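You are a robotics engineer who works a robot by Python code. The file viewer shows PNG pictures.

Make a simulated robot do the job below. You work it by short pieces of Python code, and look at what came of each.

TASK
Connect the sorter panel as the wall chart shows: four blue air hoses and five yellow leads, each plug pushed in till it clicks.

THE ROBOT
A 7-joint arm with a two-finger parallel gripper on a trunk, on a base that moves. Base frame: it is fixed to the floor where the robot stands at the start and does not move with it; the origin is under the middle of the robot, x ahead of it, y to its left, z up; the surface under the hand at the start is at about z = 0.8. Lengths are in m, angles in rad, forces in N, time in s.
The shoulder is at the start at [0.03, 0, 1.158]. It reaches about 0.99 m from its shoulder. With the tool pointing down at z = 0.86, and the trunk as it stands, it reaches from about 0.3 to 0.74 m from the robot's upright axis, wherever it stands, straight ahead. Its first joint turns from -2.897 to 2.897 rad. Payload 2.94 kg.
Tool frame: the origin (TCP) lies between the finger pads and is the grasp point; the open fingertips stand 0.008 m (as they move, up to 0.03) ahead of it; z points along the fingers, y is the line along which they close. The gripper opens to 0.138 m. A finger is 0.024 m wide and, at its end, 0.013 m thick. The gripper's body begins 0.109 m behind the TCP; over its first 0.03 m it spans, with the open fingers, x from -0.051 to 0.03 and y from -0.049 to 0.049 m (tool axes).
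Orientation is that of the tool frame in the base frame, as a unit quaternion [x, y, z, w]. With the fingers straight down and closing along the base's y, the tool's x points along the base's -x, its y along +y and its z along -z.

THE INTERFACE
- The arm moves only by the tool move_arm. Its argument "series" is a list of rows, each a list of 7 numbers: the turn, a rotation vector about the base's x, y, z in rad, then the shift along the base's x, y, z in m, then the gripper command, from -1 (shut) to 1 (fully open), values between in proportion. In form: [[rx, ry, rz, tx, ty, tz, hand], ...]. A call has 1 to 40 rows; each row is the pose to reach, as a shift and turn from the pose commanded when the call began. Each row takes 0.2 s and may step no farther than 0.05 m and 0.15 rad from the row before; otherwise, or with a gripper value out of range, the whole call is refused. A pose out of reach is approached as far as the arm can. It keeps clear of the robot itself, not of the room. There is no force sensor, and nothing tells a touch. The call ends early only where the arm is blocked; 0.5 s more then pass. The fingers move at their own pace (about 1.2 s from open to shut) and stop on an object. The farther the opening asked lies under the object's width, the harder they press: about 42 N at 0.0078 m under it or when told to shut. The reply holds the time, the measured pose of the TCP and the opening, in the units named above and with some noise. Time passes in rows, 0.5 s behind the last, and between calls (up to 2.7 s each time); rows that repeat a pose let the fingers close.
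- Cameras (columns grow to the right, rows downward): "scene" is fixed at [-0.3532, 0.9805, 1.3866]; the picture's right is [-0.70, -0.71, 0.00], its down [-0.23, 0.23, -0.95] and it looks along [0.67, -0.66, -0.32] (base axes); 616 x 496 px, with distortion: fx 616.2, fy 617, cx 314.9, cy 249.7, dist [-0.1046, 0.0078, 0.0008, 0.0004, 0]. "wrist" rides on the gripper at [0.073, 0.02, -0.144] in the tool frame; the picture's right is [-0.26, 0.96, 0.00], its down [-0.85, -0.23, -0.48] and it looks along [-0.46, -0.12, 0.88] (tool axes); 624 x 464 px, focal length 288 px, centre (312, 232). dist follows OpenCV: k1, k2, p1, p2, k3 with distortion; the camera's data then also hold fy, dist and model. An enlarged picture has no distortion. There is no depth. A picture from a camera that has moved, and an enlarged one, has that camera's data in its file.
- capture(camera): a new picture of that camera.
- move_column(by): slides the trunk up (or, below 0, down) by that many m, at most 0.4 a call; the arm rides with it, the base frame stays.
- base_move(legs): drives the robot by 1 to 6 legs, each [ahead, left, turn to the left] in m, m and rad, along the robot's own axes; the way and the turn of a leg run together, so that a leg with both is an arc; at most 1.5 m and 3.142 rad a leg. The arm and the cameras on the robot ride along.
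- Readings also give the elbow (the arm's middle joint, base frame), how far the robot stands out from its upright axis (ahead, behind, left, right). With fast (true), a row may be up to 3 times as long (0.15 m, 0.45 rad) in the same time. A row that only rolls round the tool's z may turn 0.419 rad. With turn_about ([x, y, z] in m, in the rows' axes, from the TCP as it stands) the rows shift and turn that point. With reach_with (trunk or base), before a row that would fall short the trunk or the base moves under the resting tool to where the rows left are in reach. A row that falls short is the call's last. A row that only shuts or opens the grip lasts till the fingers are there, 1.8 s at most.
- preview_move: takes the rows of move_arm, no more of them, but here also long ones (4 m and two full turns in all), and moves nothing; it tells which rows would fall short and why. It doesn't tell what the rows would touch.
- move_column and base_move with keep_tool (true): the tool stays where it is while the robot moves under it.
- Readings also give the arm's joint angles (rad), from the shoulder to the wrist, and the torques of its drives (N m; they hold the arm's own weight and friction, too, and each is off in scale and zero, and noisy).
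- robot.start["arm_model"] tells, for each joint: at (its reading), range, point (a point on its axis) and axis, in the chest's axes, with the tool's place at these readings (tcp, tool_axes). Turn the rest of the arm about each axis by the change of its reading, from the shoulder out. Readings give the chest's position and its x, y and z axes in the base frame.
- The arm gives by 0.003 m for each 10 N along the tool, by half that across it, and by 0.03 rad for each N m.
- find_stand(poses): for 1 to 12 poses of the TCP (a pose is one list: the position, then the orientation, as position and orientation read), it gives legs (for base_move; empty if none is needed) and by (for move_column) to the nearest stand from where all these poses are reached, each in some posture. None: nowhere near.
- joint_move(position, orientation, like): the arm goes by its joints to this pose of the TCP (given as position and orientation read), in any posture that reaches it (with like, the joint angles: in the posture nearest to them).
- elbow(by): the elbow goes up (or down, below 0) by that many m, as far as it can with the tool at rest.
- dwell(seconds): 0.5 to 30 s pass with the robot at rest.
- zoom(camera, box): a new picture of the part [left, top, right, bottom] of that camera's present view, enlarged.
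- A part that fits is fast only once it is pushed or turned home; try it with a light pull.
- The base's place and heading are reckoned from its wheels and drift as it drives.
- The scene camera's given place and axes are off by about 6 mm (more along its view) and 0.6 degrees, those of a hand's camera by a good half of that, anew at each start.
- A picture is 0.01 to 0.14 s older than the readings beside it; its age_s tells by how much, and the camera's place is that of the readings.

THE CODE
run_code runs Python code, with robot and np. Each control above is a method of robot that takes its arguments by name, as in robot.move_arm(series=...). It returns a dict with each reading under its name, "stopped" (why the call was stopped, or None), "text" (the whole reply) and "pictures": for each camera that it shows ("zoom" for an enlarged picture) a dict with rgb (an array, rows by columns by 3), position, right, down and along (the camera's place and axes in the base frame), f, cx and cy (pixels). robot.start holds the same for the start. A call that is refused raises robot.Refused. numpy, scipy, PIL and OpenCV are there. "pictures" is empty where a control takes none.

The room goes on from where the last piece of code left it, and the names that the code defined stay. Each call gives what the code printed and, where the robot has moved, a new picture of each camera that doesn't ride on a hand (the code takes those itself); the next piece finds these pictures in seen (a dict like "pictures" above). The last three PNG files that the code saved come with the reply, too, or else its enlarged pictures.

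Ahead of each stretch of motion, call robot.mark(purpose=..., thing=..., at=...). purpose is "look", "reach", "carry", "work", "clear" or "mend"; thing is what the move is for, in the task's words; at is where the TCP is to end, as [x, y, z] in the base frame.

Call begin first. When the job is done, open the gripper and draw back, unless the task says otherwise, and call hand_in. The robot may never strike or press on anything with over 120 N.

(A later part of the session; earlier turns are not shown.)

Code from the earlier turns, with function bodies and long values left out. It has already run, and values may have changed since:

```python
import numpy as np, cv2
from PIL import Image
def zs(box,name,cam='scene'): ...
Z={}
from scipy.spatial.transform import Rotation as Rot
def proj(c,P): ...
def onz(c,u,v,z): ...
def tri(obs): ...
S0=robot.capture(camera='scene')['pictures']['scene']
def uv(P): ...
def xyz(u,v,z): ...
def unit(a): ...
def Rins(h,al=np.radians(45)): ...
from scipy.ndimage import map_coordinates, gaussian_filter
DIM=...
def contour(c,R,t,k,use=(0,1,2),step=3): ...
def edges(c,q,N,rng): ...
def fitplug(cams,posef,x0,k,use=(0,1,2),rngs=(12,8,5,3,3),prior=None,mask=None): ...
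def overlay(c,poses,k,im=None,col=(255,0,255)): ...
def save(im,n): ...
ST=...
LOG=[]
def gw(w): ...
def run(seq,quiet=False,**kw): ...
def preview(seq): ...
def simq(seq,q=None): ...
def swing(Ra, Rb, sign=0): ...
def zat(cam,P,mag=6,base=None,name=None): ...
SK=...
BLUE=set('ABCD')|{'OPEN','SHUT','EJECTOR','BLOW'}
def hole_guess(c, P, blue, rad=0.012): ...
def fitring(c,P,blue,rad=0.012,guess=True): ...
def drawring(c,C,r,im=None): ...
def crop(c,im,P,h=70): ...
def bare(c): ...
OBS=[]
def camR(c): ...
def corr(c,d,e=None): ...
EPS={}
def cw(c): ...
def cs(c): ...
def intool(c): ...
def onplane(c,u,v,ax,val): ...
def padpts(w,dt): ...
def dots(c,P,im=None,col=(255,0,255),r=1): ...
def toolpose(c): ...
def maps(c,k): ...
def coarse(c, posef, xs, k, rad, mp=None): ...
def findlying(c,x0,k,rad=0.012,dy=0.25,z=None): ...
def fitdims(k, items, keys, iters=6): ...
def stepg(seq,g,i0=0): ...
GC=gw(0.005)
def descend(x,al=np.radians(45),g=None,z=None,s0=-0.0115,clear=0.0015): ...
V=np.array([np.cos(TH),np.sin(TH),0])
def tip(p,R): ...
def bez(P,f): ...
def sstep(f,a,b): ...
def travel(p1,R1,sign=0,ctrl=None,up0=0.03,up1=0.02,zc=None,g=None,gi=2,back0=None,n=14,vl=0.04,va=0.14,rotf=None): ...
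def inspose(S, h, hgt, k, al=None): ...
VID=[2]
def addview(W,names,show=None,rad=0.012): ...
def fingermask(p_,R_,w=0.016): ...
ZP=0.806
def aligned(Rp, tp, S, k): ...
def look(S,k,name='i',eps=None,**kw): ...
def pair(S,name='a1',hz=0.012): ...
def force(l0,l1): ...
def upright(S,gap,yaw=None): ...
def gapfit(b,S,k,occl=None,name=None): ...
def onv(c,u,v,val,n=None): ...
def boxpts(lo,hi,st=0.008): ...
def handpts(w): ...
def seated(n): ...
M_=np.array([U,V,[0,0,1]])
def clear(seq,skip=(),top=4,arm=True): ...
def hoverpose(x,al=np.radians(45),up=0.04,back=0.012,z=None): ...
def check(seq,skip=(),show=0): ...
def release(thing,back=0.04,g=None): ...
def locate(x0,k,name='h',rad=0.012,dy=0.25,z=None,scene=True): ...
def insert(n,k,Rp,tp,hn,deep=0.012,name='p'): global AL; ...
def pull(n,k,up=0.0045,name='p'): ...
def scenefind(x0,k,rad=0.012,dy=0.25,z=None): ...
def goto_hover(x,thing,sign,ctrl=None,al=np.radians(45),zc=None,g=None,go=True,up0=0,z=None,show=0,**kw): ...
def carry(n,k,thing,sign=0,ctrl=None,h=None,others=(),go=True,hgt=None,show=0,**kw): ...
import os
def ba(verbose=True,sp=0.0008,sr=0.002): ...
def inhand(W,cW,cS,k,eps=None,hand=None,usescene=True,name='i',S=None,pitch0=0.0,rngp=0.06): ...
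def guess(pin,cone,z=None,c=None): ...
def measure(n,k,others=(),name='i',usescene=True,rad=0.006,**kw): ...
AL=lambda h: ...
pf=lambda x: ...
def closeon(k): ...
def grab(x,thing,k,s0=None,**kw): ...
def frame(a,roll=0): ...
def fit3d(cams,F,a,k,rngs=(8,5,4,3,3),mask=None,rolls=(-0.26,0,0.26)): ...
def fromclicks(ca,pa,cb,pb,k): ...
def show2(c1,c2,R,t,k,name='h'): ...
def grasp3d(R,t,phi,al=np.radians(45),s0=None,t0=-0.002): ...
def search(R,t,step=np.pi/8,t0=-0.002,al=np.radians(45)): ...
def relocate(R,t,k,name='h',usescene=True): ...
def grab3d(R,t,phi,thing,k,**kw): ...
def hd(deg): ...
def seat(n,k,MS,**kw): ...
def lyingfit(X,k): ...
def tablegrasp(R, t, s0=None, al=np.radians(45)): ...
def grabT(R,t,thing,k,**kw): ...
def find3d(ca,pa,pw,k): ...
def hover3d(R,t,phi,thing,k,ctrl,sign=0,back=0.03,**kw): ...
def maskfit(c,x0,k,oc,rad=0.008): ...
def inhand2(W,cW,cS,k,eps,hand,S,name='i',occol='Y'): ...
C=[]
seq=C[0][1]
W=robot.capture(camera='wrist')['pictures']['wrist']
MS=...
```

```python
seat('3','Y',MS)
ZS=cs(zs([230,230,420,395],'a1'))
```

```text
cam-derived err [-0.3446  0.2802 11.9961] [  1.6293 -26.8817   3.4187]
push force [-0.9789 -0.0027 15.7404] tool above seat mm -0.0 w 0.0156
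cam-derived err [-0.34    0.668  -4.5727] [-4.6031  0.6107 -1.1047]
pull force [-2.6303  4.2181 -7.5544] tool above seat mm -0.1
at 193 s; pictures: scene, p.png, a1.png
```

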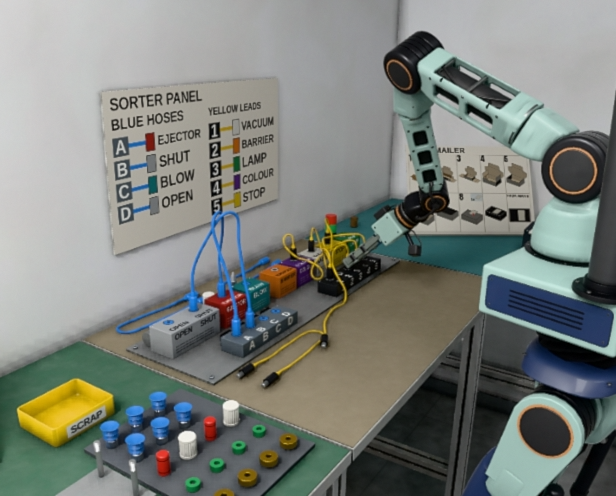

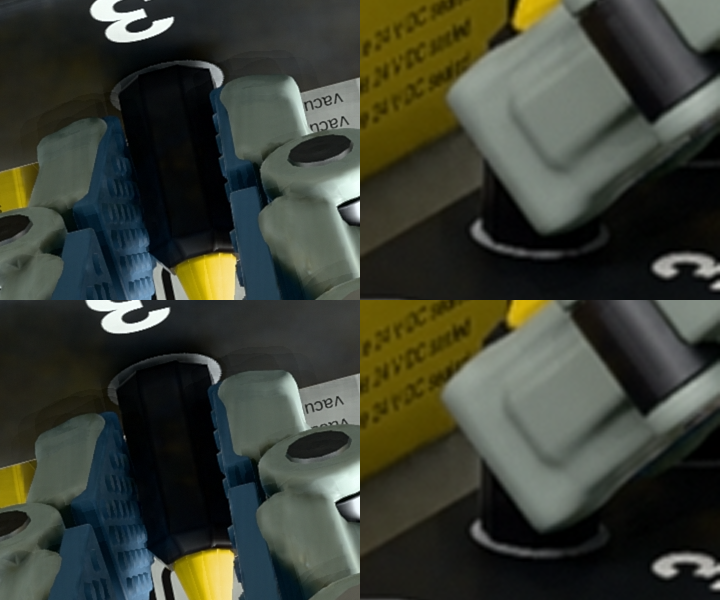

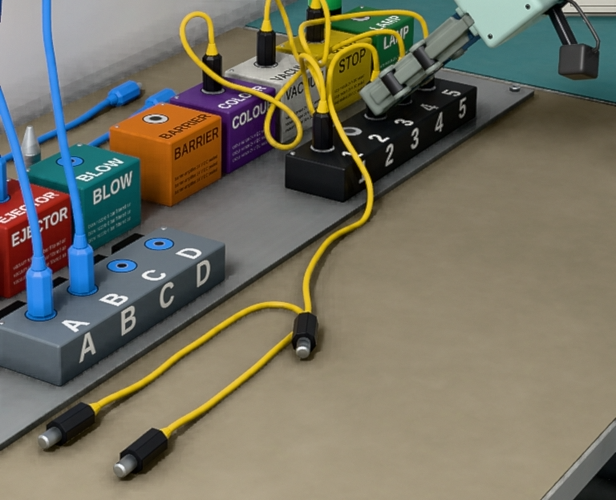

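```python
seated('3');release('plug seated in socket 3',back=0.05)
Xs=scenefind(guess((303,354),(307,306),ZP+0.002,c=ZS),'Y',0.006,0.21,z=ZP+0.002)
ctrl=[xyz(-0.22,0.49,0.97),xyz(-0.02,0.46,0.96)]
if goto_hover(Xs,'second plug of the yellow lead for 3-LAMP',0,ctrl,back=0.012,show=5):
    X=locate(Xs,'Y',rad=0.012,dy=0.14);os.rename('h.png','h0.png');Rq,tq=lyingfit(X,'Y')
```

```text
scene [0.4314 0.1736 2.3091] [0.0689 0.4599] 1.14 1.33
roll 1.39
16 rows; max ik err mm 0.03 max dq 0.23 end q [-0.42  1.26 -0.66  1.44  1.12  1.56  0.16]
[[-0.1138  0.9284 -0.6694  2.0933  2.1335  0.9809 -2.3599  0.0125]
 [-0.2714  0.7626 -0.799   2.0277  1.383   1.0156 -1.2561  0.0181]
 [-0.431   0.9277 -0.7782  1.8309  1.1463  1.3003 -0.424   0.0109]
 [-0.4204  1.2579 -0.6581  1.4389  1.123   1.5598  0.1592  0.0052]]
clear: finger-plug3 38.2@0, finger-plug4 41.0@0, finger-table 41.5@15, finger-manifold 42.8@15
every row is in reach
t 198.3 pos [0.4629 0.1415 0.8692] err mm [1.5886 0.7876 0.2136] rot mrad [-4.188   3.8504  1.5012] w 0.0259 
 q [-0.386  1.236 -0.6    1.426  1.072  1.529  0.19 ] tq [0.13, -16.42, -3.84, -4.83, 0.24, 1.0, -0.03] chest [0.0009 0.0003 1.2097]
cam-derived err [ 0.0826 -0.1743  0.3407] [-2.2786  3.0092  1.433 ]
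wrist [0.4217 0.1816 2.2802] 0.93 1.34
scene [0.4339 0.171  2.2999] 0.92 1.36
  roll -0.15 -> 0.10 res 0.70
  roll 0.00 -> 0.07 res 0.75
  roll 0.15 -> 0.08 res 0.74
F [0.0765 0.4545 0.8126] axis [ 0.871  -0.4647 -0.1591] roll 0.10230713675072586
at 198 s; pictures: scene, h0.png, h.png
```

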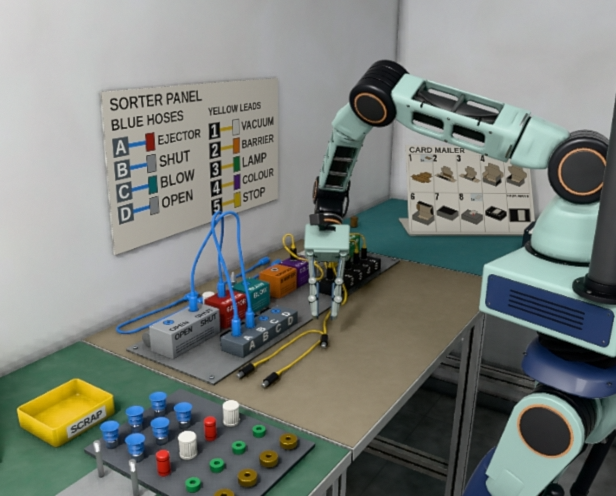

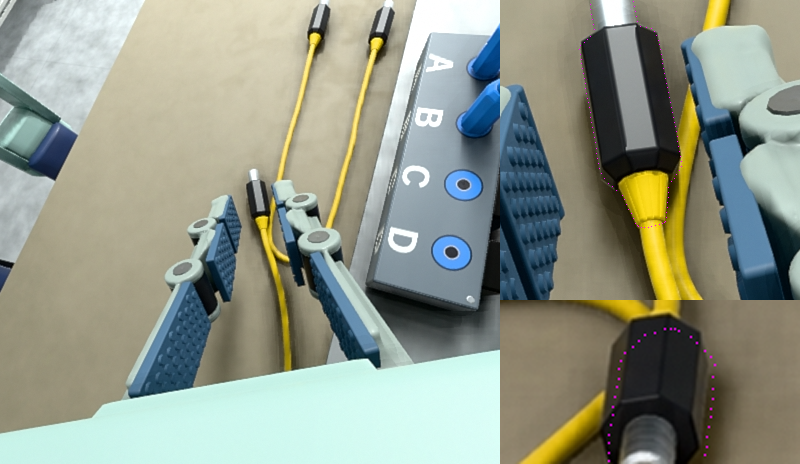

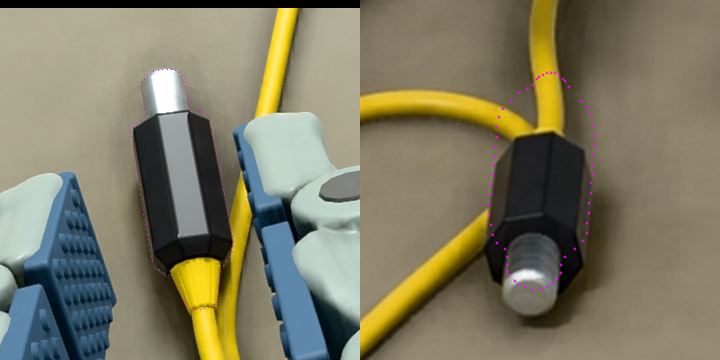

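```python
c1,c2=ST['c1'],ST['c2'];P=tq-0.012*Rq[:,0];o1=np.round(proj(c1,P))-180;o2=np.round(proj(c2,P))-90
T,e=tri([(c1,*(o1+[163,73])),(c2,*(o2+[(531-360)/2,292/2]))]);print('tip',uv(T),e)
a=np.array([np.cos(2.29),np.sin(2.29),-0.02]);oc=fingermask(*toolpose(ST['W']),0.026)
Rq,tq=fit3d([c1,c2,c2],T-0.0129*a,a,'Y',rngs=(5,4,3),rolls=(-0.1,0.1));show2(c1,c2,Rq,tq,'Y')
Rf=frame(Rq[:,0])
for px in [(285,20),(265,115),(240,210),(232,300)]: print(Rf.T@(onz(c1,*(o1+px),0.7997)-tq))
```

```text
tip [0.0904 0.4472 0.8079] [8.607815531810317e-05, 8.607815531808661e-05]
  roll -0.10 -> 0.13 res 0.84
  roll 0.10 -> -0.01 res 0.83
F [0.0785 0.4536 0.8078] axis [ 0.8911 -0.4516 -0.0453] roll -0.01435096293931035
[ 0.024  -0.0268 -0.007 ]
[ 0.0032 -0.0186 -0.008 ]
[-0.0165 -0.0097 -0.0089]
[-0.0352 -0.0048 -0.0097]
at 198 s; pictures: h.png
```

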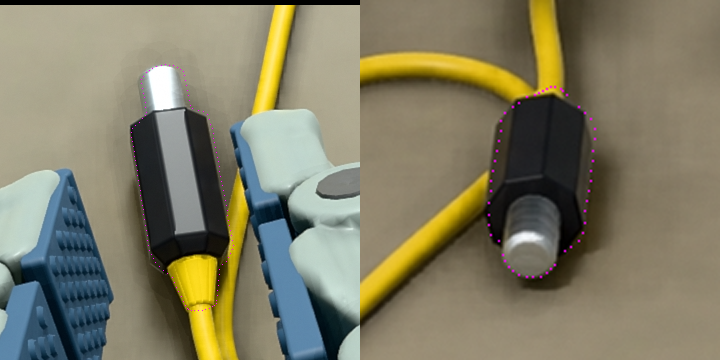

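```python
X=np.array([0.4220,0.1813,2.285])
w=grab(X,'second plug of the yellow lead for 3-LAMP','Y',s0=-0.0125,clear=0.0038);save(ST['gimg'],'g')
```

```text
clear: finger-table 3.8@2, finger-manifold 35.4@2, finger-plate 40.3@2
grip width 0.017 cam-derived err [ 0.9284  0.09   -1.9525]
at 201 s; pictures: scene, g.png
```

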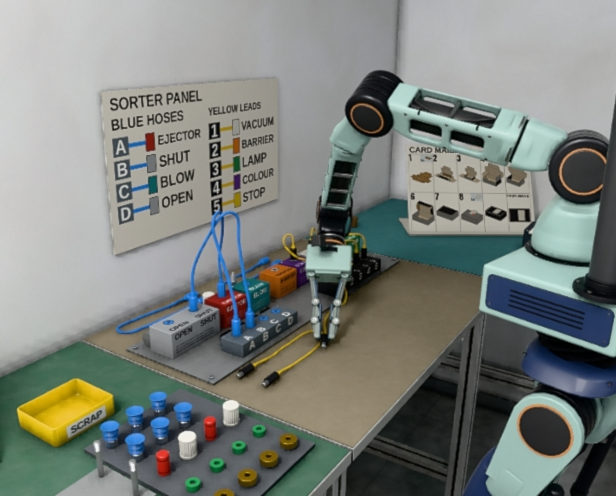

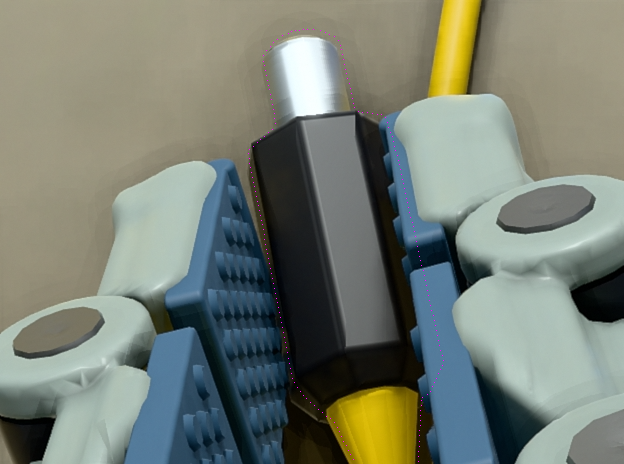

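```python
def measure(n,k,others=(),name='i',rad=0.006):
    S=SK[n];W,cW,cS=look(S,k);save(W['rgb'],'w');ST['L0']=LOG[-1]
    n0=len(OBS);addview(W,[n]+list(others),rad=rad)
    if len(OBS)>n0: ba(False);e=EPS[VID[0]];print('eps',e*1e3)
    else: e=None
    ST['last']=(W,cW,cS,e)
    return inhand2(W,cW,cS,k,e,ST['hand'],SK[n],name,occol='Y')
MS=carry('LAMP','Y','second plug of the yellow lead to the LAMP socket',0,ctrl=[xyz(-0.03,0.43,0.98),xyz(-0.45,0.36,1.0),xyz(-0.66,0.56,1.02),xyz(-0.44,0.70,0.97)],others=[],show=5)
zat('scene',SK['VACUUM']+[0,0,0.03],4,S0,'a1');
```

```text
roll -1.42
27 rows; max ik err mm 0.06 max dq 0.26 end q [ 0.29  1.19 -0.41  1.2   1.63  0.74 -1.87]
[[-0.4155  1.2481 -0.5851  1.5099  1.128   1.4604  0.1396  0.0032]
 [-0.3011  0.9834 -0.7382  1.7271  1.0052  1.4435 -0.232   0.0038]
 [-0.0151  0.958  -0.8027  1.5539  0.9406  1.5054 -0.5399  0.0052]
 [ 0.3282  1.0989 -0.7544  1.0619  1.0149  1.594  -0.7001  0.0136]
 [ 0.5389  1.3543 -0.6402  0.447   1.1763  1.4229 -0.7981  0.0269]
 [ 0.2851  1.1771 -0.4223  1.193   1.5976  0.7587 -1.8103  0.0229]]
clear: finger-tower 16.9@26, finger-table 19.0@0, finger-rearY 26.7@26, finger-manifold 47.6@0
every row is in reach
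t 206.3 pos [ 0.754  -0.257   0.9159] err mm [0.2362 0.3331 1.0396] rot mrad [ 0.4229 -2.1208 -3.7385] w 0.017 
 q [ 0.302  1.178 -0.375  1.203  1.609  0.721 -1.861] tq [0.79, -18.02, -2.61, -10.06, 0.65, 0.36, 0.02] chest [0.0007 0.0004 1.2091]
cam-derived err [ 0.7075  1.144  -0.4413] [ 0.2414 -0.7761 -3.8513]
LAMP [1.0963 0.5049] 0.0095 0.04 0.93 True
eps [-0.1751 -0.2517 -0.3518 -0.2105  0.4958 -0.25  ]
in-hand change [-3.   0.   2.5  0.   0. ] [-2.4139 -0.1089  4.509  57.399   1.5185]
tip-socket (u,v,z) mm [ 0.3788 -1.8792  9.5569] tilt (u,v) mrad [-1.7895 57.6403]
at 207 s; pictures: scene, w.png, i.png, a1.png
```

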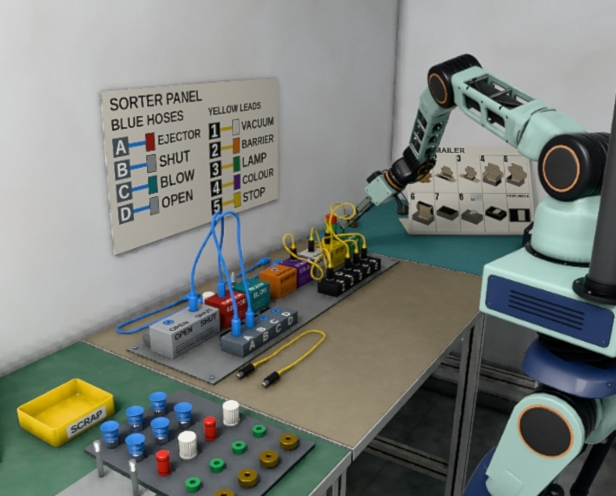

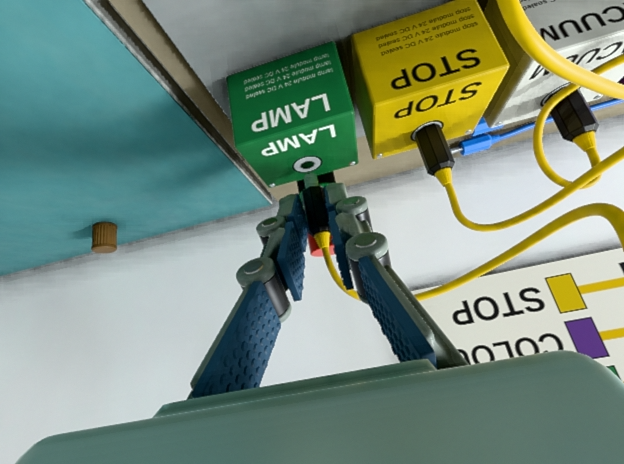

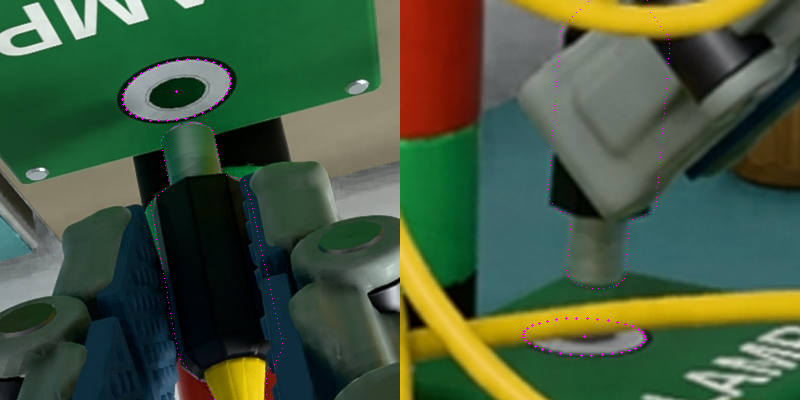

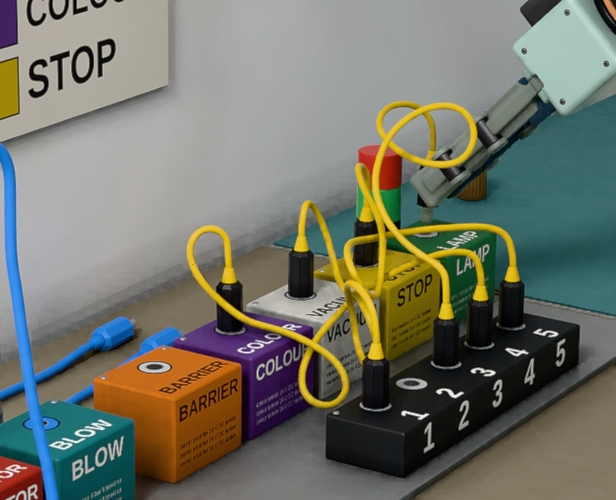

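```python
seat('LAMP','Y',MS)
```

```text
cam-derived err [ 0.807   0.657  10.2692] [ -3.1596 -17.2757   2.2543]
push force [ 0.118  -0.6997 12.3668] tool above seat mm -1.7 w 0.017
cam-derived err [ 0.5858  0.3482 -5.9565] [-4.0497  4.4408 -1.2283]
pull force [-0.494   0.5343 -6.354 ] tool above seat mm -1.5
at 210 s; pictures: scene, p.png
```

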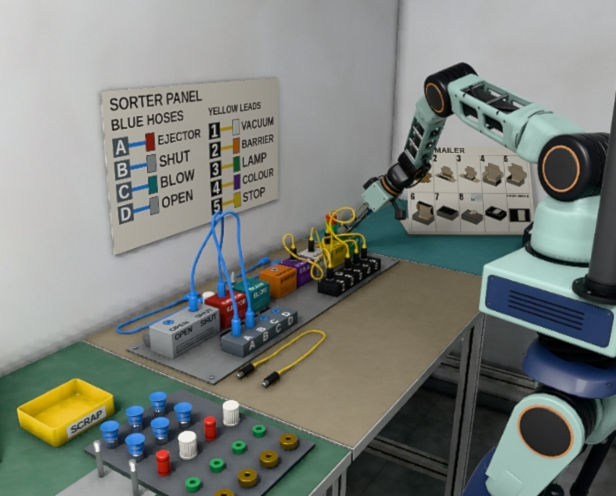

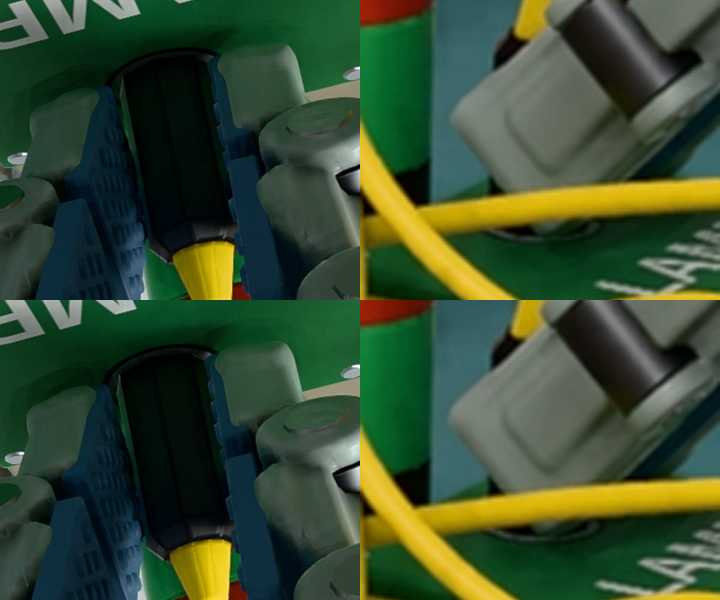

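```python
seated('LAMP');release('plug seated in the LAMP socket',back=0.06)
XH=scenefind(guess((263,385),(280,372)),'Y',0.012,0.21);XO=scenefind(guess((236,376),(255,365)),'Y',0.012,0.21)
ctrl=[xyz(-0.44,0.54,1.06),xyz(-0.2,0.40,1.08),xyz(0.2,0.42,0.98)]
if goto_hover(XH,'first plug of the yellow lead for 2-BARRIER',0,ctrl,show=6): X=locate(XH,'Y',rad=0.01,dy=0.14)
```

```text
scene [0.3909 0.3585 1.8228] [0.2581 0.4633] 0.28 1.23
scene [0.4451 0.3729 1.7911] [0.2596 0.5194] 0.32 1.27
roll 1.87
23 rows; max ik err mm 0.01 max dq 0.16 end q [-0.5   0.97 -0.24  1.92  1.49  0.98  0.34]
[[ 0.2952  1.0334 -0.44    1.3664  1.5138  0.8021 -1.7853  0.0093]
 [ 0.12    0.6353 -0.6334  1.8074  1.1608  1.0912 -1.0718  0.0078]
 [-0.2349  0.4205 -0.6158  2.2215  1.1285  0.9691 -0.52    0.0069]
 [-0.4874  0.6507 -0.3534  2.2135  1.4523  0.8972 -0.0257  0.0061]]
clear: finger-table 41.5@22, finger-plugLAMP 55.8@0, finger-manifold 57.1@22, finger-plate 61.0@22
every row is in reach
t 216.2 pos [0.4021 0.3157 0.8698] err mm [0.0888 0.3112 0.8136] rot mrad [-4.7392  3.763  -3.0556] w 0.0256 
 q [-0.496  0.969 -0.232  1.918  1.482  0.974  0.354] tq [0.48, -14.55, -1.02, -4.27, 0.38, 0.94, -0.02] chest [-0.0003  0.0003  1.2083]
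cam-derived err [ 0.0005 -0.1205 -0.7358] [-0.0054  3.6452 -0.9889]
wrist [0.3894 0.3589 1.8248] 0.36 1.44
scene [0.391  0.3584 1.8246] 0.32 1.24
at 216 s; pictures: scene, h.png
```

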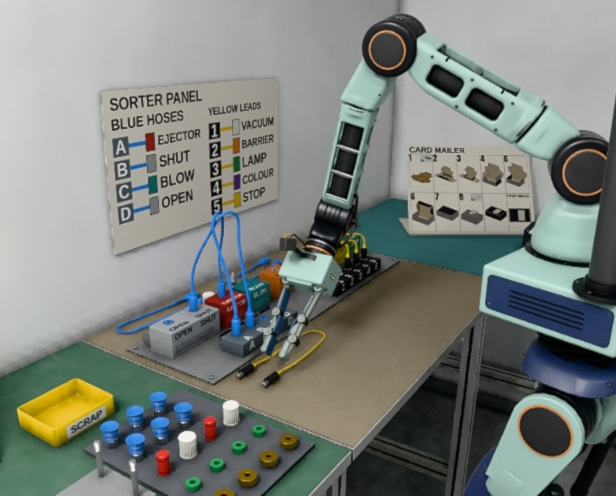

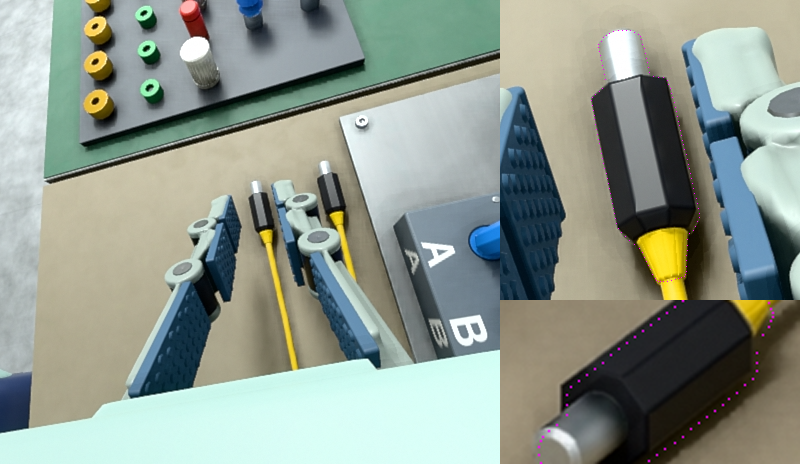

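```python
w=grab(X,'first plug of the yellow lead for 2-BARRIER','Y')
if 0.0145<w<0.0178: MS=carry('2','Y','first plug of the yellow lead to socket 2',0,ctrl=[xyz(0.2,0.42,0.92),xyz(-0.12,0.36,0.95),xyz(-0.218,0.56,0.93)],show=6)
```

```text
clear: finger-table 1.5@2, finger-plate 44.0@2, finger-manifold 51.4@2
grip width 0.0158 cam-derived err [-0.2483  0.2899 -0.9057]
roll -1.89
21 rows; max ik err mm 0.02 max dq 0.18 end q [-0.26  1.02 -0.66  2.06  2.35  0.96 -2.42]
[[-0.5087  1.0287 -0.2193  1.9035  1.544   0.9545  0.2807  0.0032]
 [-0.4224  0.6445 -0.4365  2.3533  1.6099  0.8659 -0.5903  0.011 ]
 [-0.1881  0.664  -0.6183  2.2643  1.635   0.9055 -1.3837  0.0114]
 [-0.2423  0.9478 -0.6652  2.0799  2.2392  0.9271 -2.3122  0.0182]]
clear: finger-plug3 13.8@20, finger-plug1 14.0@19, finger-table 16.0@0, finger-black 28.1@20
every row is in reach
t 223.0 pos [ 0.602  -0.0806  0.8922] err mm [ 0.302  -0.0397  0.9788] rot mrad [-0.2211 -5.9152 -6.5095] w 0.016 
 q [-0.234  1.007 -0.625  2.065  2.363  0.937 -2.45 ] tq [-0.43, -13.57, -4.6, -4.84, 0.53, 0.77, 0.1] chest [0.0003 0.0006 1.2077]
cam-derived err [ 0.258   0.399  -0.8749] [ 0.1283 -4.2008 -6.6417]
2 [-0.6237 -0.455 ] 0.0096 0.04 0.88 True
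eps [ 0.0969  0.2821  0.2151  0.2124 -0.2971  0.2907]
in-hand change [  0.5   0.   -0.5 -80.    0. ] [  0.07    -0.3286   1.1948 -27.7203  -9.4483]
tip-socket (u,v,z) mm [ 1.0313 -1.2501  7.4471] tilt (u,v) mrad [  8.8996 -23.2056]
at 223 s; pictures: scene, w.png, i.png
```

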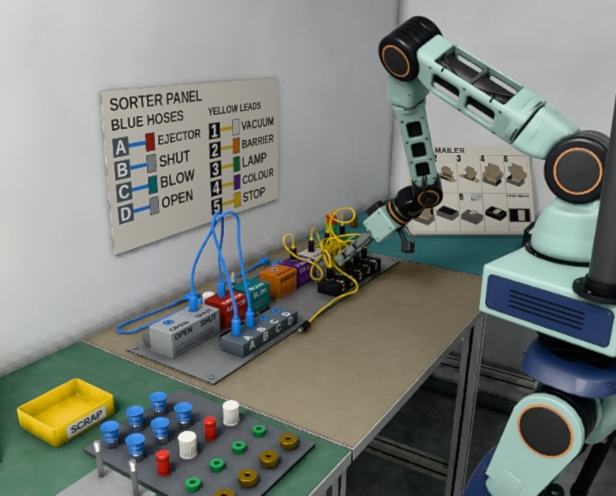

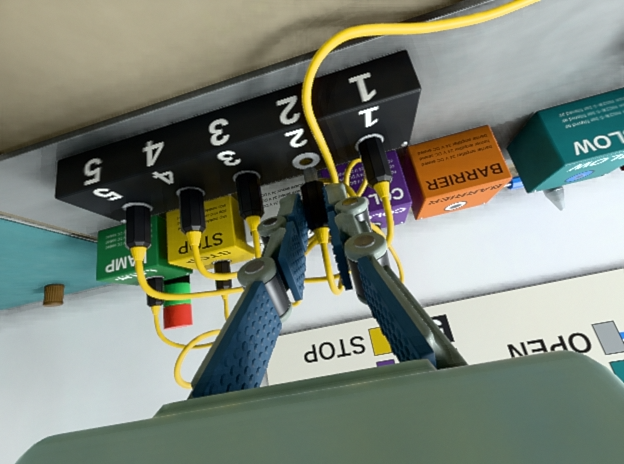

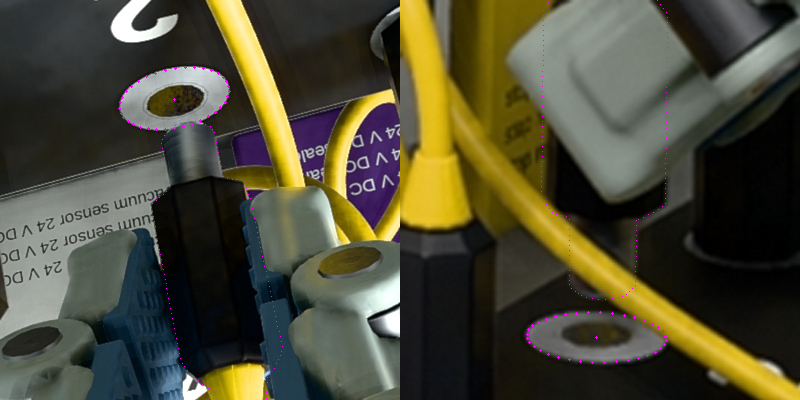

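```python
seat('2','Y',MS)
ZS=cs(zs([270,235,410,348],'a1'))
```

```text
cam-derived err [ 0.4055 -0.3313 10.2715] [  7.9804 -20.834    6.4152]
push force [ 0.6325  2.2723 12.6955] tool above seat mm -1.7 w 0.016
cam-derived err [-0.1396  1.1507 -3.9943] [1.8795 9.174  2.4967]
pull force [-0.0492  1.9042 -8.821 ] tool above seat mm 0.5
at 226 s; pictures: scene, p.png, a1.png
```

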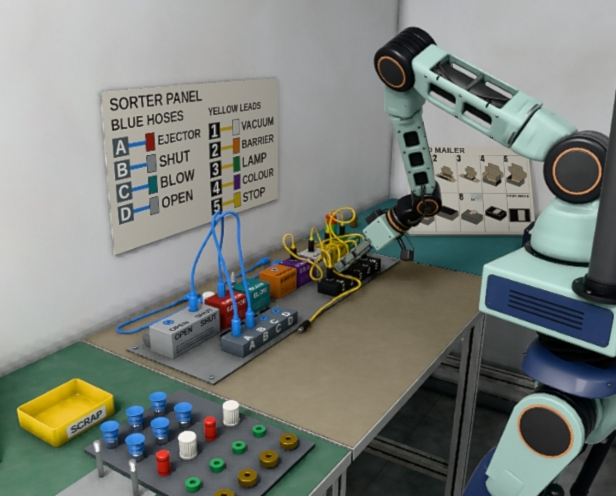

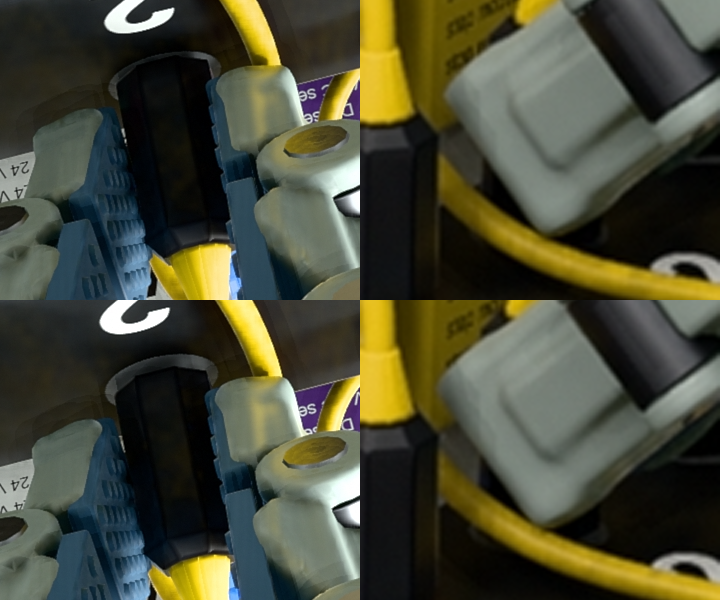

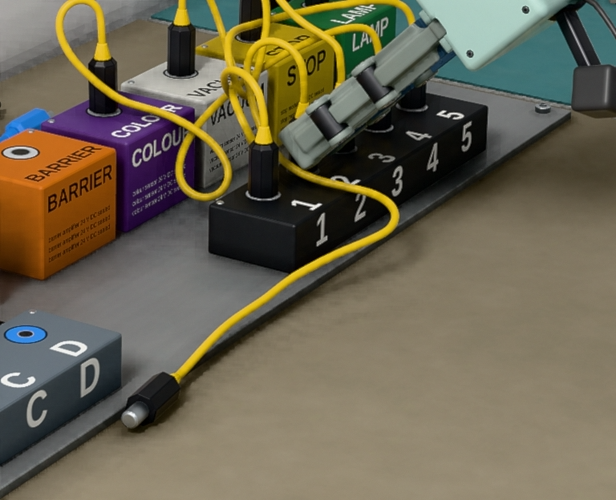

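```python
def repush(n,k,gap0=0.003):
    global AL
    pl=DIM[k]['pl'];S=SK[n];p,R=AL(-pl+0.0055);h=unit(np.r_[R[:2,2],0]);p=p+0.002*h
    robot.mark(purpose='mend',thing='regrip the plug higher in socket '+n,at=[float(v) for v in p])
    g20=gw(0.0205);run([(ST['p'],ST['R'],g20),(p,R,g20),(p,R,g20)],quiet=True);run([(p,R,GC)],quiet=True);pair(S,'p0')
    AL=lambda h:(p+[0,0,h+pl-gap0],R)
    robot.mark(purpose='work',thing='push the plug home in socket '+n,at=[float(v) for v in AL(-pl)[0]])
    run([(*AL(-pl+d),GC) for d in(0.0,-0.004,-0.008,-0.011,-0.013)],quiet=True);print(force(ST['L0'],LOG[-1]));pair(S,'p1')
    pull(n,k,up=0.0055)
    A=[np.array(Image.open('p%d.png'%i))[20:260] for i in range(3)];[os.remove('p%d.png'%i) for i in range(3)];save(np.concatenate(A,0),'p')
repush('2','Y',0.002)
```

```text
cam-derived err [ 0.2662 -0.2831 -0.5208] [ 1.412  -2.3202  2.0921]
[ 0.4941  2.252  15.9132]
cam-derived err [ 0.1708  0.7139 12.321 ] [  5.5632 -27.1858  -2.072 ]
cam-derived err [ 0.2002 -0.6213 -4.2338] [-3.3158  8.2448 -3.8137]
pull force [-0.0667  0.7267 -8.5377] tool above seat mm 1.3
at 231 s; pictures: scene, p.png
```

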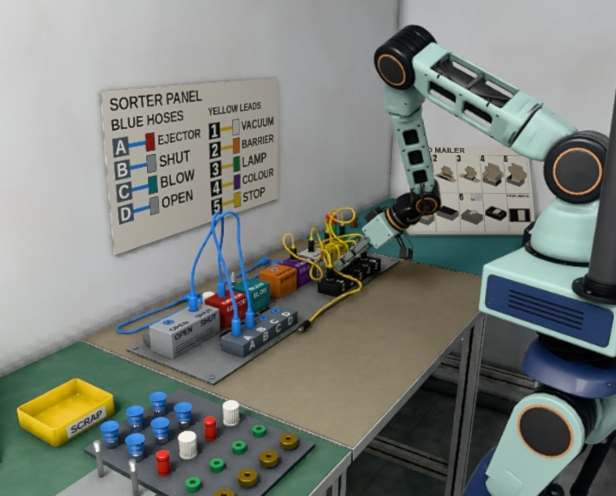

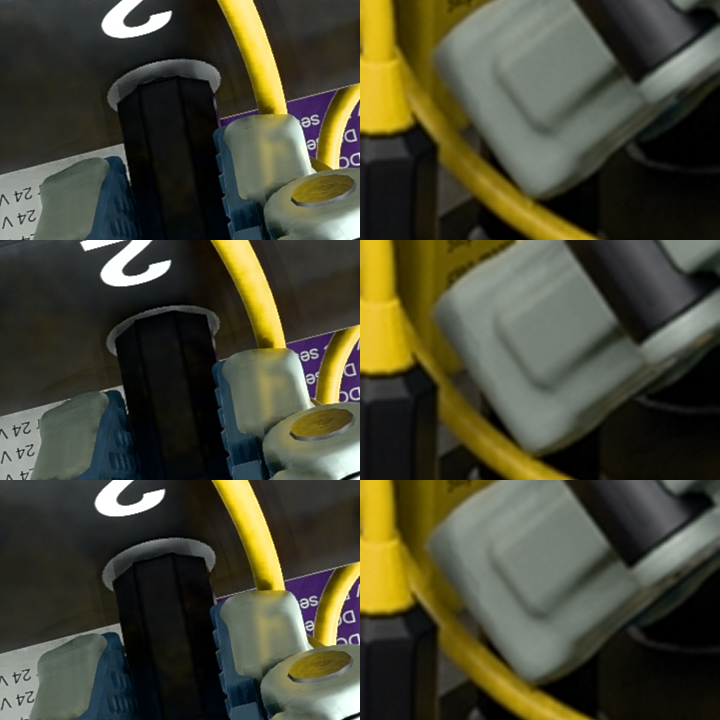

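```python
def pressed(n,k,d):
    # d: commanded depth past the seat; the wrist's give is offset by a counter-tilt
    p,R=AL(-DIM[k]['pl']-d);dR=Rot.from_rotvec(R[:,1]*1.7*max(d,0)).as_matrix()
    return p,dR@R,GC
print(AL(0)[1][:,1])
robot.mark(purpose='work',thing='push the plug home in socket 2',at=[float(v) for v in AL(-0.0129)[0]])
run([pressed('2','Y',d) for d in(-0.001,0.005,0.010,0.015,0.019,0.021)]);print(force(ST['L0'],LOG[-1]));W,_,_=pair(SK['2'],'p1');os.remove('p1.png')
a=zat('wrist',SK['2']+[0,0,0.005],6,W)
pull('2','Y',up=0.0055);os.remove('p2.png');W=robot.capture(camera='wrist')['pictures']['wrist'];b=zat('wrist',SK['2']+[0,0,0.005],6,W)
save(np.concatenate([a['rgb'][90:330],b['rgb'][90:330]],0),'p')
```

```text
[-0.2317  0.9728 -0.0062]
t 232.1 pos [ 0.606  -0.0805  0.8738] err mm [ 1.7314  0.2113 20.7693] rot mrad [ 15.793  -45.1751   7.9356] w 0.0158 
 q [-0.222  1.08  -0.613  2.026  2.412  0.984 -2.475] tq [1.53, -0.27, -0.71, 2.23, -1.16, -3.62, -0.1] chest [-0.0041  0.0004  1.2084]
[ 2.5066  1.6645 21.887 ]
cam-derived err [ 0.9146  1.7581 18.4686] [ 14.64   -46.0762   7.2668]
cam-derived err [ 0.598   1.8217 -3.3695] [1.861  5.7835 4.5991]
pull force [ 1.2565  1.2471 -8.206 ] tool above seat mm 2.1
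at 233 s; pictures: scene, p.png
```

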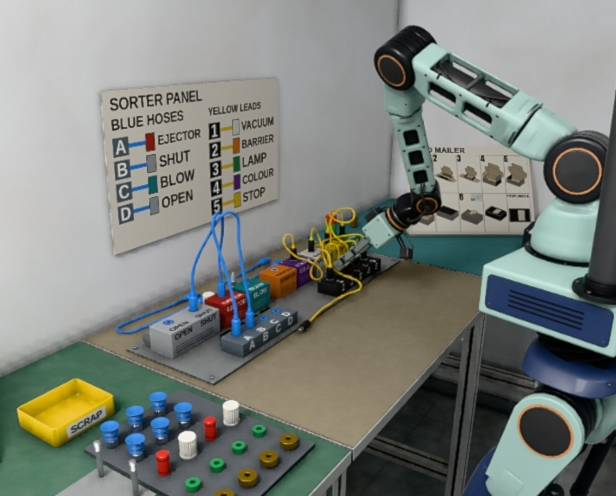

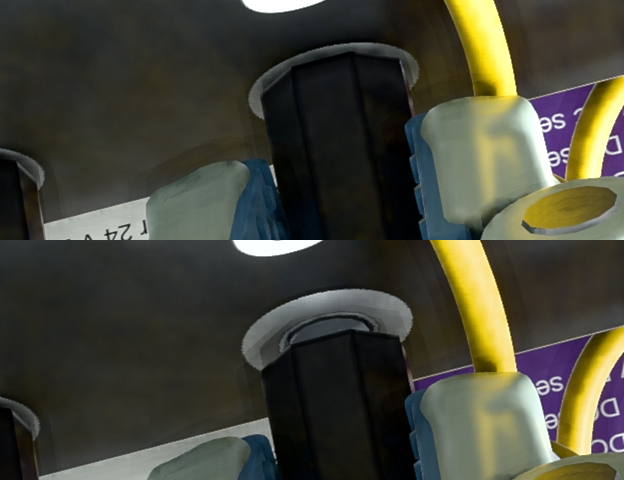

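```python
b=zat('scene',SK['2']+[0,0,0.02],6,S0);save(cv2.resize(crop(cs(b),b['rgb'],SK['2']+[0,0,0.025],130),None,fx=2.6,fy=2.6,interpolation=cv2.INTER_CUBIC),'a1')
a=zat('wrist',SK['2']+[0,0,0.02],2.2,W);save(np.clip((a['rgb']/255.)**0.6*255,0,255).astype(np.uint8),'a2')
```

```text
at 233 s; pictures: a1.png, a2.png
```

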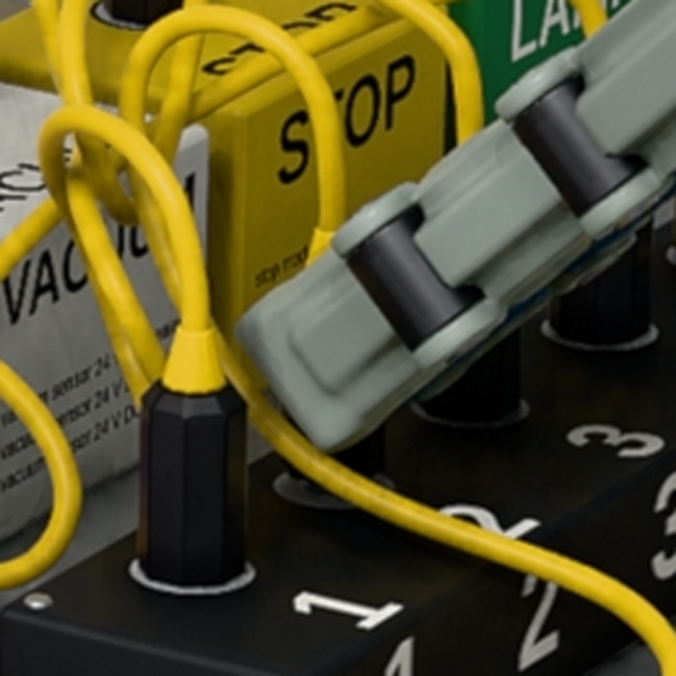

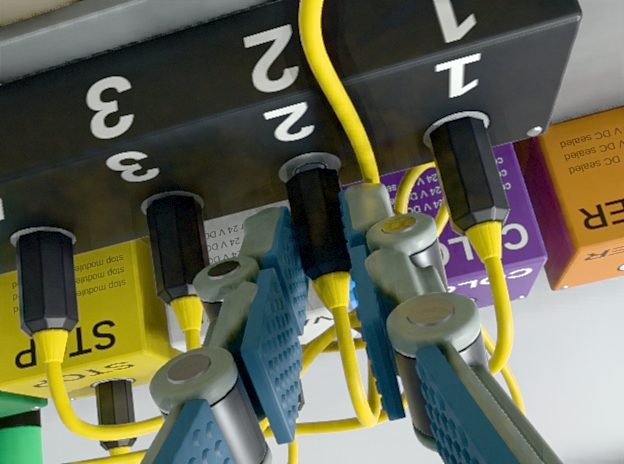

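```python
def gapw(n,k,W=None,g0=0.0,cam='wrist',c=None):
    S=SK[n]
    if c is None: c=cw(zat('wrist',S+[0,0,0.004],6,W)) if cam=='wrist' else cs(zat('scene',S+[0,0,0.004],6,S0))
    d=unit(np.r_[(c['position']-S)[:2],0]);a0=np.arctan2(d[1],d[0]);an=a0+np.linspace(-1.75,1.75,50);D=np.c_[np.cos(an),np.sin(an),0*an]
    im=np.sqrt(gaussian_filter(c['rgb'].astype(float),(0.7,0.7,0)));g=im[...,2] if n in BLUE else im.min(-1)
    def ringsc(C,off=0.0004):
        qi=proj(c,C+D*(0.0096-off));qo=proj(c,C+D*(0.0096+off))
        return np.clip(map_coordinates(g,[qi[:,1],qi[:,0]],order=1,mode='nearest')-map_coordinates(g,[qo[:,1],qo[:,0]],order=1,mode='nearest'),-1,4).sum()
    l=np.array([-d[1],d[0],0])
    C=max((S+a*d+b*l for a in np.arange(-0.004,0.0041,0.0002) for b in np.arange(-0.003,0.0031,0.0002)),key=ringsc)
    C=max((C+a*d+b*l for a in np.arange(-0.0005,0.00051,0.00005) for b in np.arange(-0.0003,0.00031,0.00005)),key=lambda C:ringsc(C,0.0002))
    best=None;cr=DIM[k]['ap']/np.cos(np.pi/8)
    for yaw in np.arange(0,np.pi/4,0.04):
        va=a0+yaw+np.arange(-4,4)*np.pi/4;Vv=np.c_[cr*np.cos(va),cr*np.sin(va),0*va]
        P=np.concatenate([np.linspace(p,q,12,endpoint=False) for p,q in zip(Vv[:-1],Vv[1:])]);P=P[(P@d)>0.0035]
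        for gp in np.arange(-0.0006,g0+0.0025,0.00005):
            qa=proj(c,C+P+[0,0,gp-0.00015]);qb=proj(c,C+P+[0,0,gp+0.00015])
            sc=np.linalg.norm(np.stack([map_coordinates(im[...,j],[qa[:,1],qa[:,0]],order=1,mode='nearest')-map_coordinates(im[...,j],[qb[:,1],qb[:,0]],order=1,mode='nearest') for j in range(3)],1),axis=1)
            ins=np.array([map_coordinates(g,[q[:,1],q[:,0]],order=1,mode='nearest') for q in(qa,qb)])
            sc=(sc*(ins[0]>ins[1] if k=='Y' else 1)).mean()
            if best is None or sc>best[0]: best=(sc,gp,yaw,P)
    out=dots(c,np.r_[C+D[::2]*0.0096,(C+best[3]+[0,0,best[1]])[::3]],r=0)
    return best[1]*1e3,best[2],crop(c,out,C,90)
T=[]
for n in ['1','2','3','4','5']:
    gp,yw,im=gapw(n,'Y',W,0.003 if n=='2' else 0);print(n,'gap %.2f yaw %.2f'%(gp,yw));T.append(im)
save(np.clip((np.concatenate(T,1)/255.)**0.7*255,0,255).astype(np.uint8),'a1')
```

```text
1 gap 0.50 yaw 0.24
2 gap 4.25 yaw 0.48
3 gap -0.05 yaw 0.76
4 gap 0.50 yaw 0.16
5 gap 0.35 yaw 0.36
at 233 s; pictures: a1.png
```

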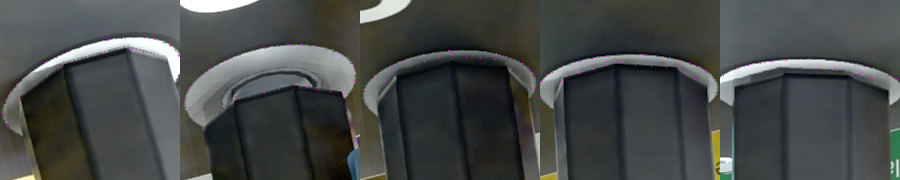

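```python
def ringv(n):
    # height of the held plug over the socket from the ring's place in the wrist picture (tool frame)
    W=robot.capture(camera='wrist')['pictures']['wrist'];c=zat('wrist',SK[n]+[0,0,0.004],6,W);gp,yw,im=gapw(n,'Y',g0=0.003,c=cw(c));return gp,im
robot.mark(purpose='work',thing='push the plug home in socket 2',at=[float(v) for v in AL(-0.0129)[0]])
T=[];z0=ST['p'][2];gp0=4.25
for d in (0.003,0.006,0.0085,0.011,0.015):
    run([pressed('2','Y',d)],quiet=True);gp,im=ringv('2');T.append(im)
    print('cmd %.1f gap %.2f'%(d*1e3,gp),'reading err z %.1f'%((ST['pm'][2]-ST['p'][2])*1e3),'F',force(ST['L0'],LOG[-1]).round(1))
save(np.clip((np.concatenate(T,1)/255.)**0.7*255,0,255).astype(np.uint8),'a1')
```

```text
cmd 3.0 gap 4.40 reading err z 5.9 F [2.1 0.8 2.5]
cmd 6.0 gap 2.35 reading err z 8.1 F [2.1 1.9 4.4]
cmd 8.5 gap 0.90 reading err z 7.7 F [2.5 0.7 6.8]
cmd 11.0 gap 0.85 reading err z 10.1 F [1.1 2.4 8.1]
cmd 15.0 gap 0.70 reading err z 14.1 F [ 2.5  1.7 12.9]
at 236 s; pictures: scene, a1.png
```

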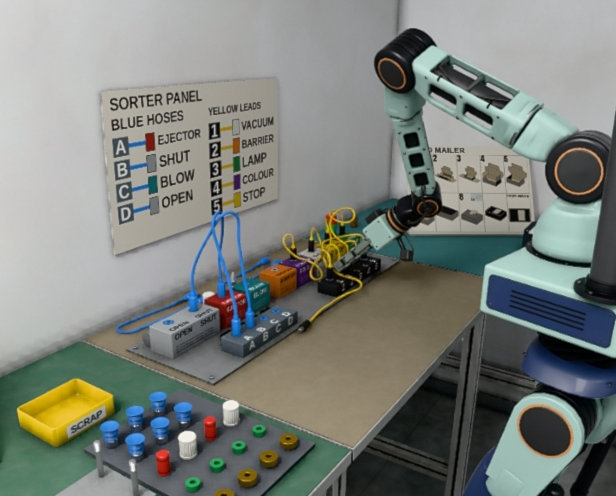

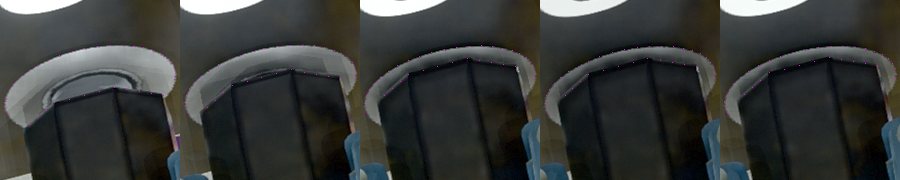

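```python
W=robot.capture(camera='wrist')['pictures']['wrist'];p_,R_=toolpose(W);oc=fingermask(p_,R_)
def tiltfit(n,k,W,gap=0.0005):
    S=SK[n];c1=cw(zat('wrist',S+[0,0,0.02],4,W));c2=cs(zat('scene',S+[0,0,0.02],6,S0));R0,t0=upright(S,gap)
    out=[]
    for c in(c1,c2):
        d=unit(np.r_[(c['position']-S)[:2],0]);l=np.array([-d[1],d[0],0]);best=None
        for yaw in(0,0.2,0.4,0.6):
            pf=lambda x:(Rot.from_rotvec(d*x[1]).as_matrix()@R0@Rot.from_euler('x',x[3]).as_matrix(),t0+l*x[0]+[0,0,x[2]])
            mask=lambda c,M,q:oc(c,M@R0.T+t0)*(M[:,0]<-0.002)
            x,e=fitplug([c],pf,[0,0,0,yaw],k,use=(0,2),rngs=(8,5,3,3) if c is c1 else (4,3,2),mask=mask,prior=lambda x:np.r_[x[0]/0.002,x[1]/0.1,x[2]/0.001,(x[3]-yaw)/0.1])
            R,t=pf(x);M,N,I=contour(c,R,t,k,(0,2));q=proj(c,M@R.T+t);ee,w=edges(c,q,N,3);sc=(w*mask(c,M,q)*np.exp(-0.5*((ee-q)**2).sum(1))).sum()
            if best is None or sc>best[0]: best=(sc,x,overlay(c,[(R,t)],k))
        top=np.cross(d*best[1][1],[0,0,1]);print(n,'top leans (u,v) mrad',(uv(top)[:2]*1e3).round(0),'foot off mm',(uv(l*best[1][0])[:2]*1e3).round(2))
        im=crop(c,best[2],S+[0,0,0.02],170 if c is c1 else 68);out.append(cv2.resize(im,(340,340),interpolation=cv2.INTER_CUBIC))
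    return np.concatenate(out,1)
save(np.concatenate([tiltfit(n,'Y',W) for n in['1','2']],0),'a1');print(Rot.from_matrix(R_@Rins(V).T).as_rotvec()@M_.T*1e3)
```

```text
1 top leans (u,v) mrad [ 0. -0.] foot off mm [ 0.81 -0.12]
1 top leans (u,v) mrad [ 7. 12.] foot off mm [-0.05 -0.09]
2 top leans (u,v) mrad [10.  1.] foot off mm [0.7  0.08]
2 top leans (u,v) mrad [2. 3.] foot off mm [0.23 0.41]
[-22.4135  -4.2785   5.2965]
at 236 s; pictures: a1.png
```

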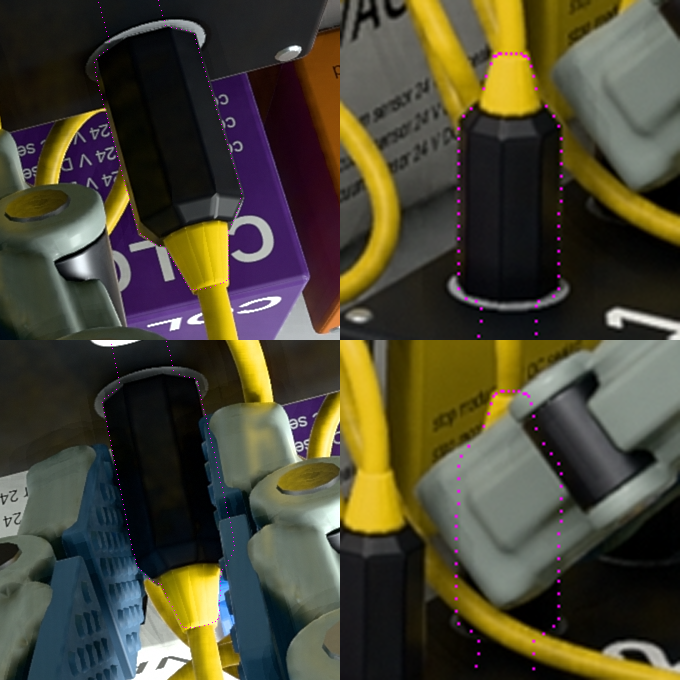

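```python
def pressed(n,k,d,cx=0.0):
    p,R=AL(-DIM[k]['pl']-d);dR=Rot.from_rotvec((R[:,1]*2.0-V*cx)*max(d,0)).as_matrix()
    return p,dR@R,GC
T=[]
def stepto(ds,cx=0.5):
    run([pressed('2','Y',d,cx) for d in ds],quiet=True);gp,im=ringv('2');T.append(im)
    print('cmd %.1f gap %.2f'%(ds[-1]*1e3,gp),'reading err z %.1f'%((ST['pm'][2]-ST['p'][2])*1e3),'F',force(ST['L0'],LOG[-1]).round(1),'w',ST['r']['width']);return gp
stepto([0.02,0.025,0.029])
robot.mark(purpose='work',thing='light pull on the plug in socket 2',at=[float(v) for v in AL(-0.0129+0.004)[0]])
g1=stepto([0.02,0.01,0.003]);g2=stepto([0.0])
if g2<g1+0.6: stepto([-0.003])
save(np.clip((np.concatenate(T,1)/255.)**0.7*255,0,255).astype(np.uint8),'a1')
```

```text
cmd 29.0 gap 0.60 reading err z 25.5 F [ 2.3  2.6 28.8] w 0.0157
cmd 3.0 gap 0.85 reading err z -0.3 F [ 1.5  2.5 -5.1] w 0.0159
cmd 0.0 gap 1.35 reading err z -3.2 F [ 1.7  1.9 -7.6] w 0.0159
cmd -3.0 gap 2.15 reading err z 0.8 F [-0.2  7.6 -3.9] w 0.0159
at 239 s; pictures: scene, a1.png
```

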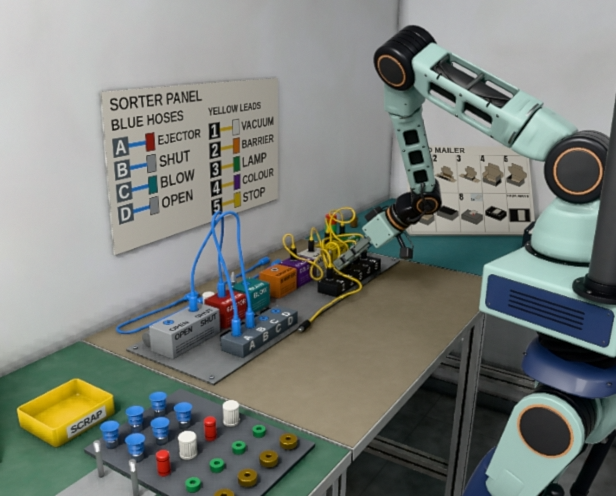

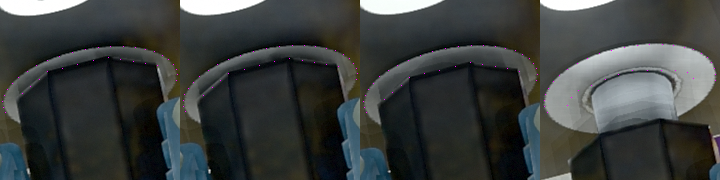

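```python
T=[]
robot.mark(purpose='mend',thing='push the plug home again in socket 2',at=[float(v) for v in AL(-0.0129-0.004)[0]])
stepto([0.001,0.005,0.009,0.013,0.017]);stepto([0.011,0.0055])
seated('2');release('plug seated in socket 2',back=0.05)
W=robot.capture(camera='wrist')['pictures']['wrist']
for n in ['1','2','3','4','5']:
    gp,yw,im=gapw(n,'Y',W);print(n,'gap %.2f yaw %.2f'%(gp,yw));T.append(im)
save(np.clip((np.concatenate(T,1)/255.)**0.7*255,0,255).astype(np.uint8),'a1')
```

```text
cmd 17.0 gap 0.60 reading err z 13.7 F [ 0.6  8.4 14. ] w 0.0159
cmd 5.5 gap 0.65 reading err z 2.3 F [-0.4  9.5 -2.3] w 0.0159
1 gap 0.55 yaw 0.24
2 gap 0.60 yaw 0.48
3 gap 0.55 yaw 0.72
4 gap 0.50 yaw 0.08
5 gap 0.45 yaw 0.24
at 243 s; pictures: scene, a1.png
```

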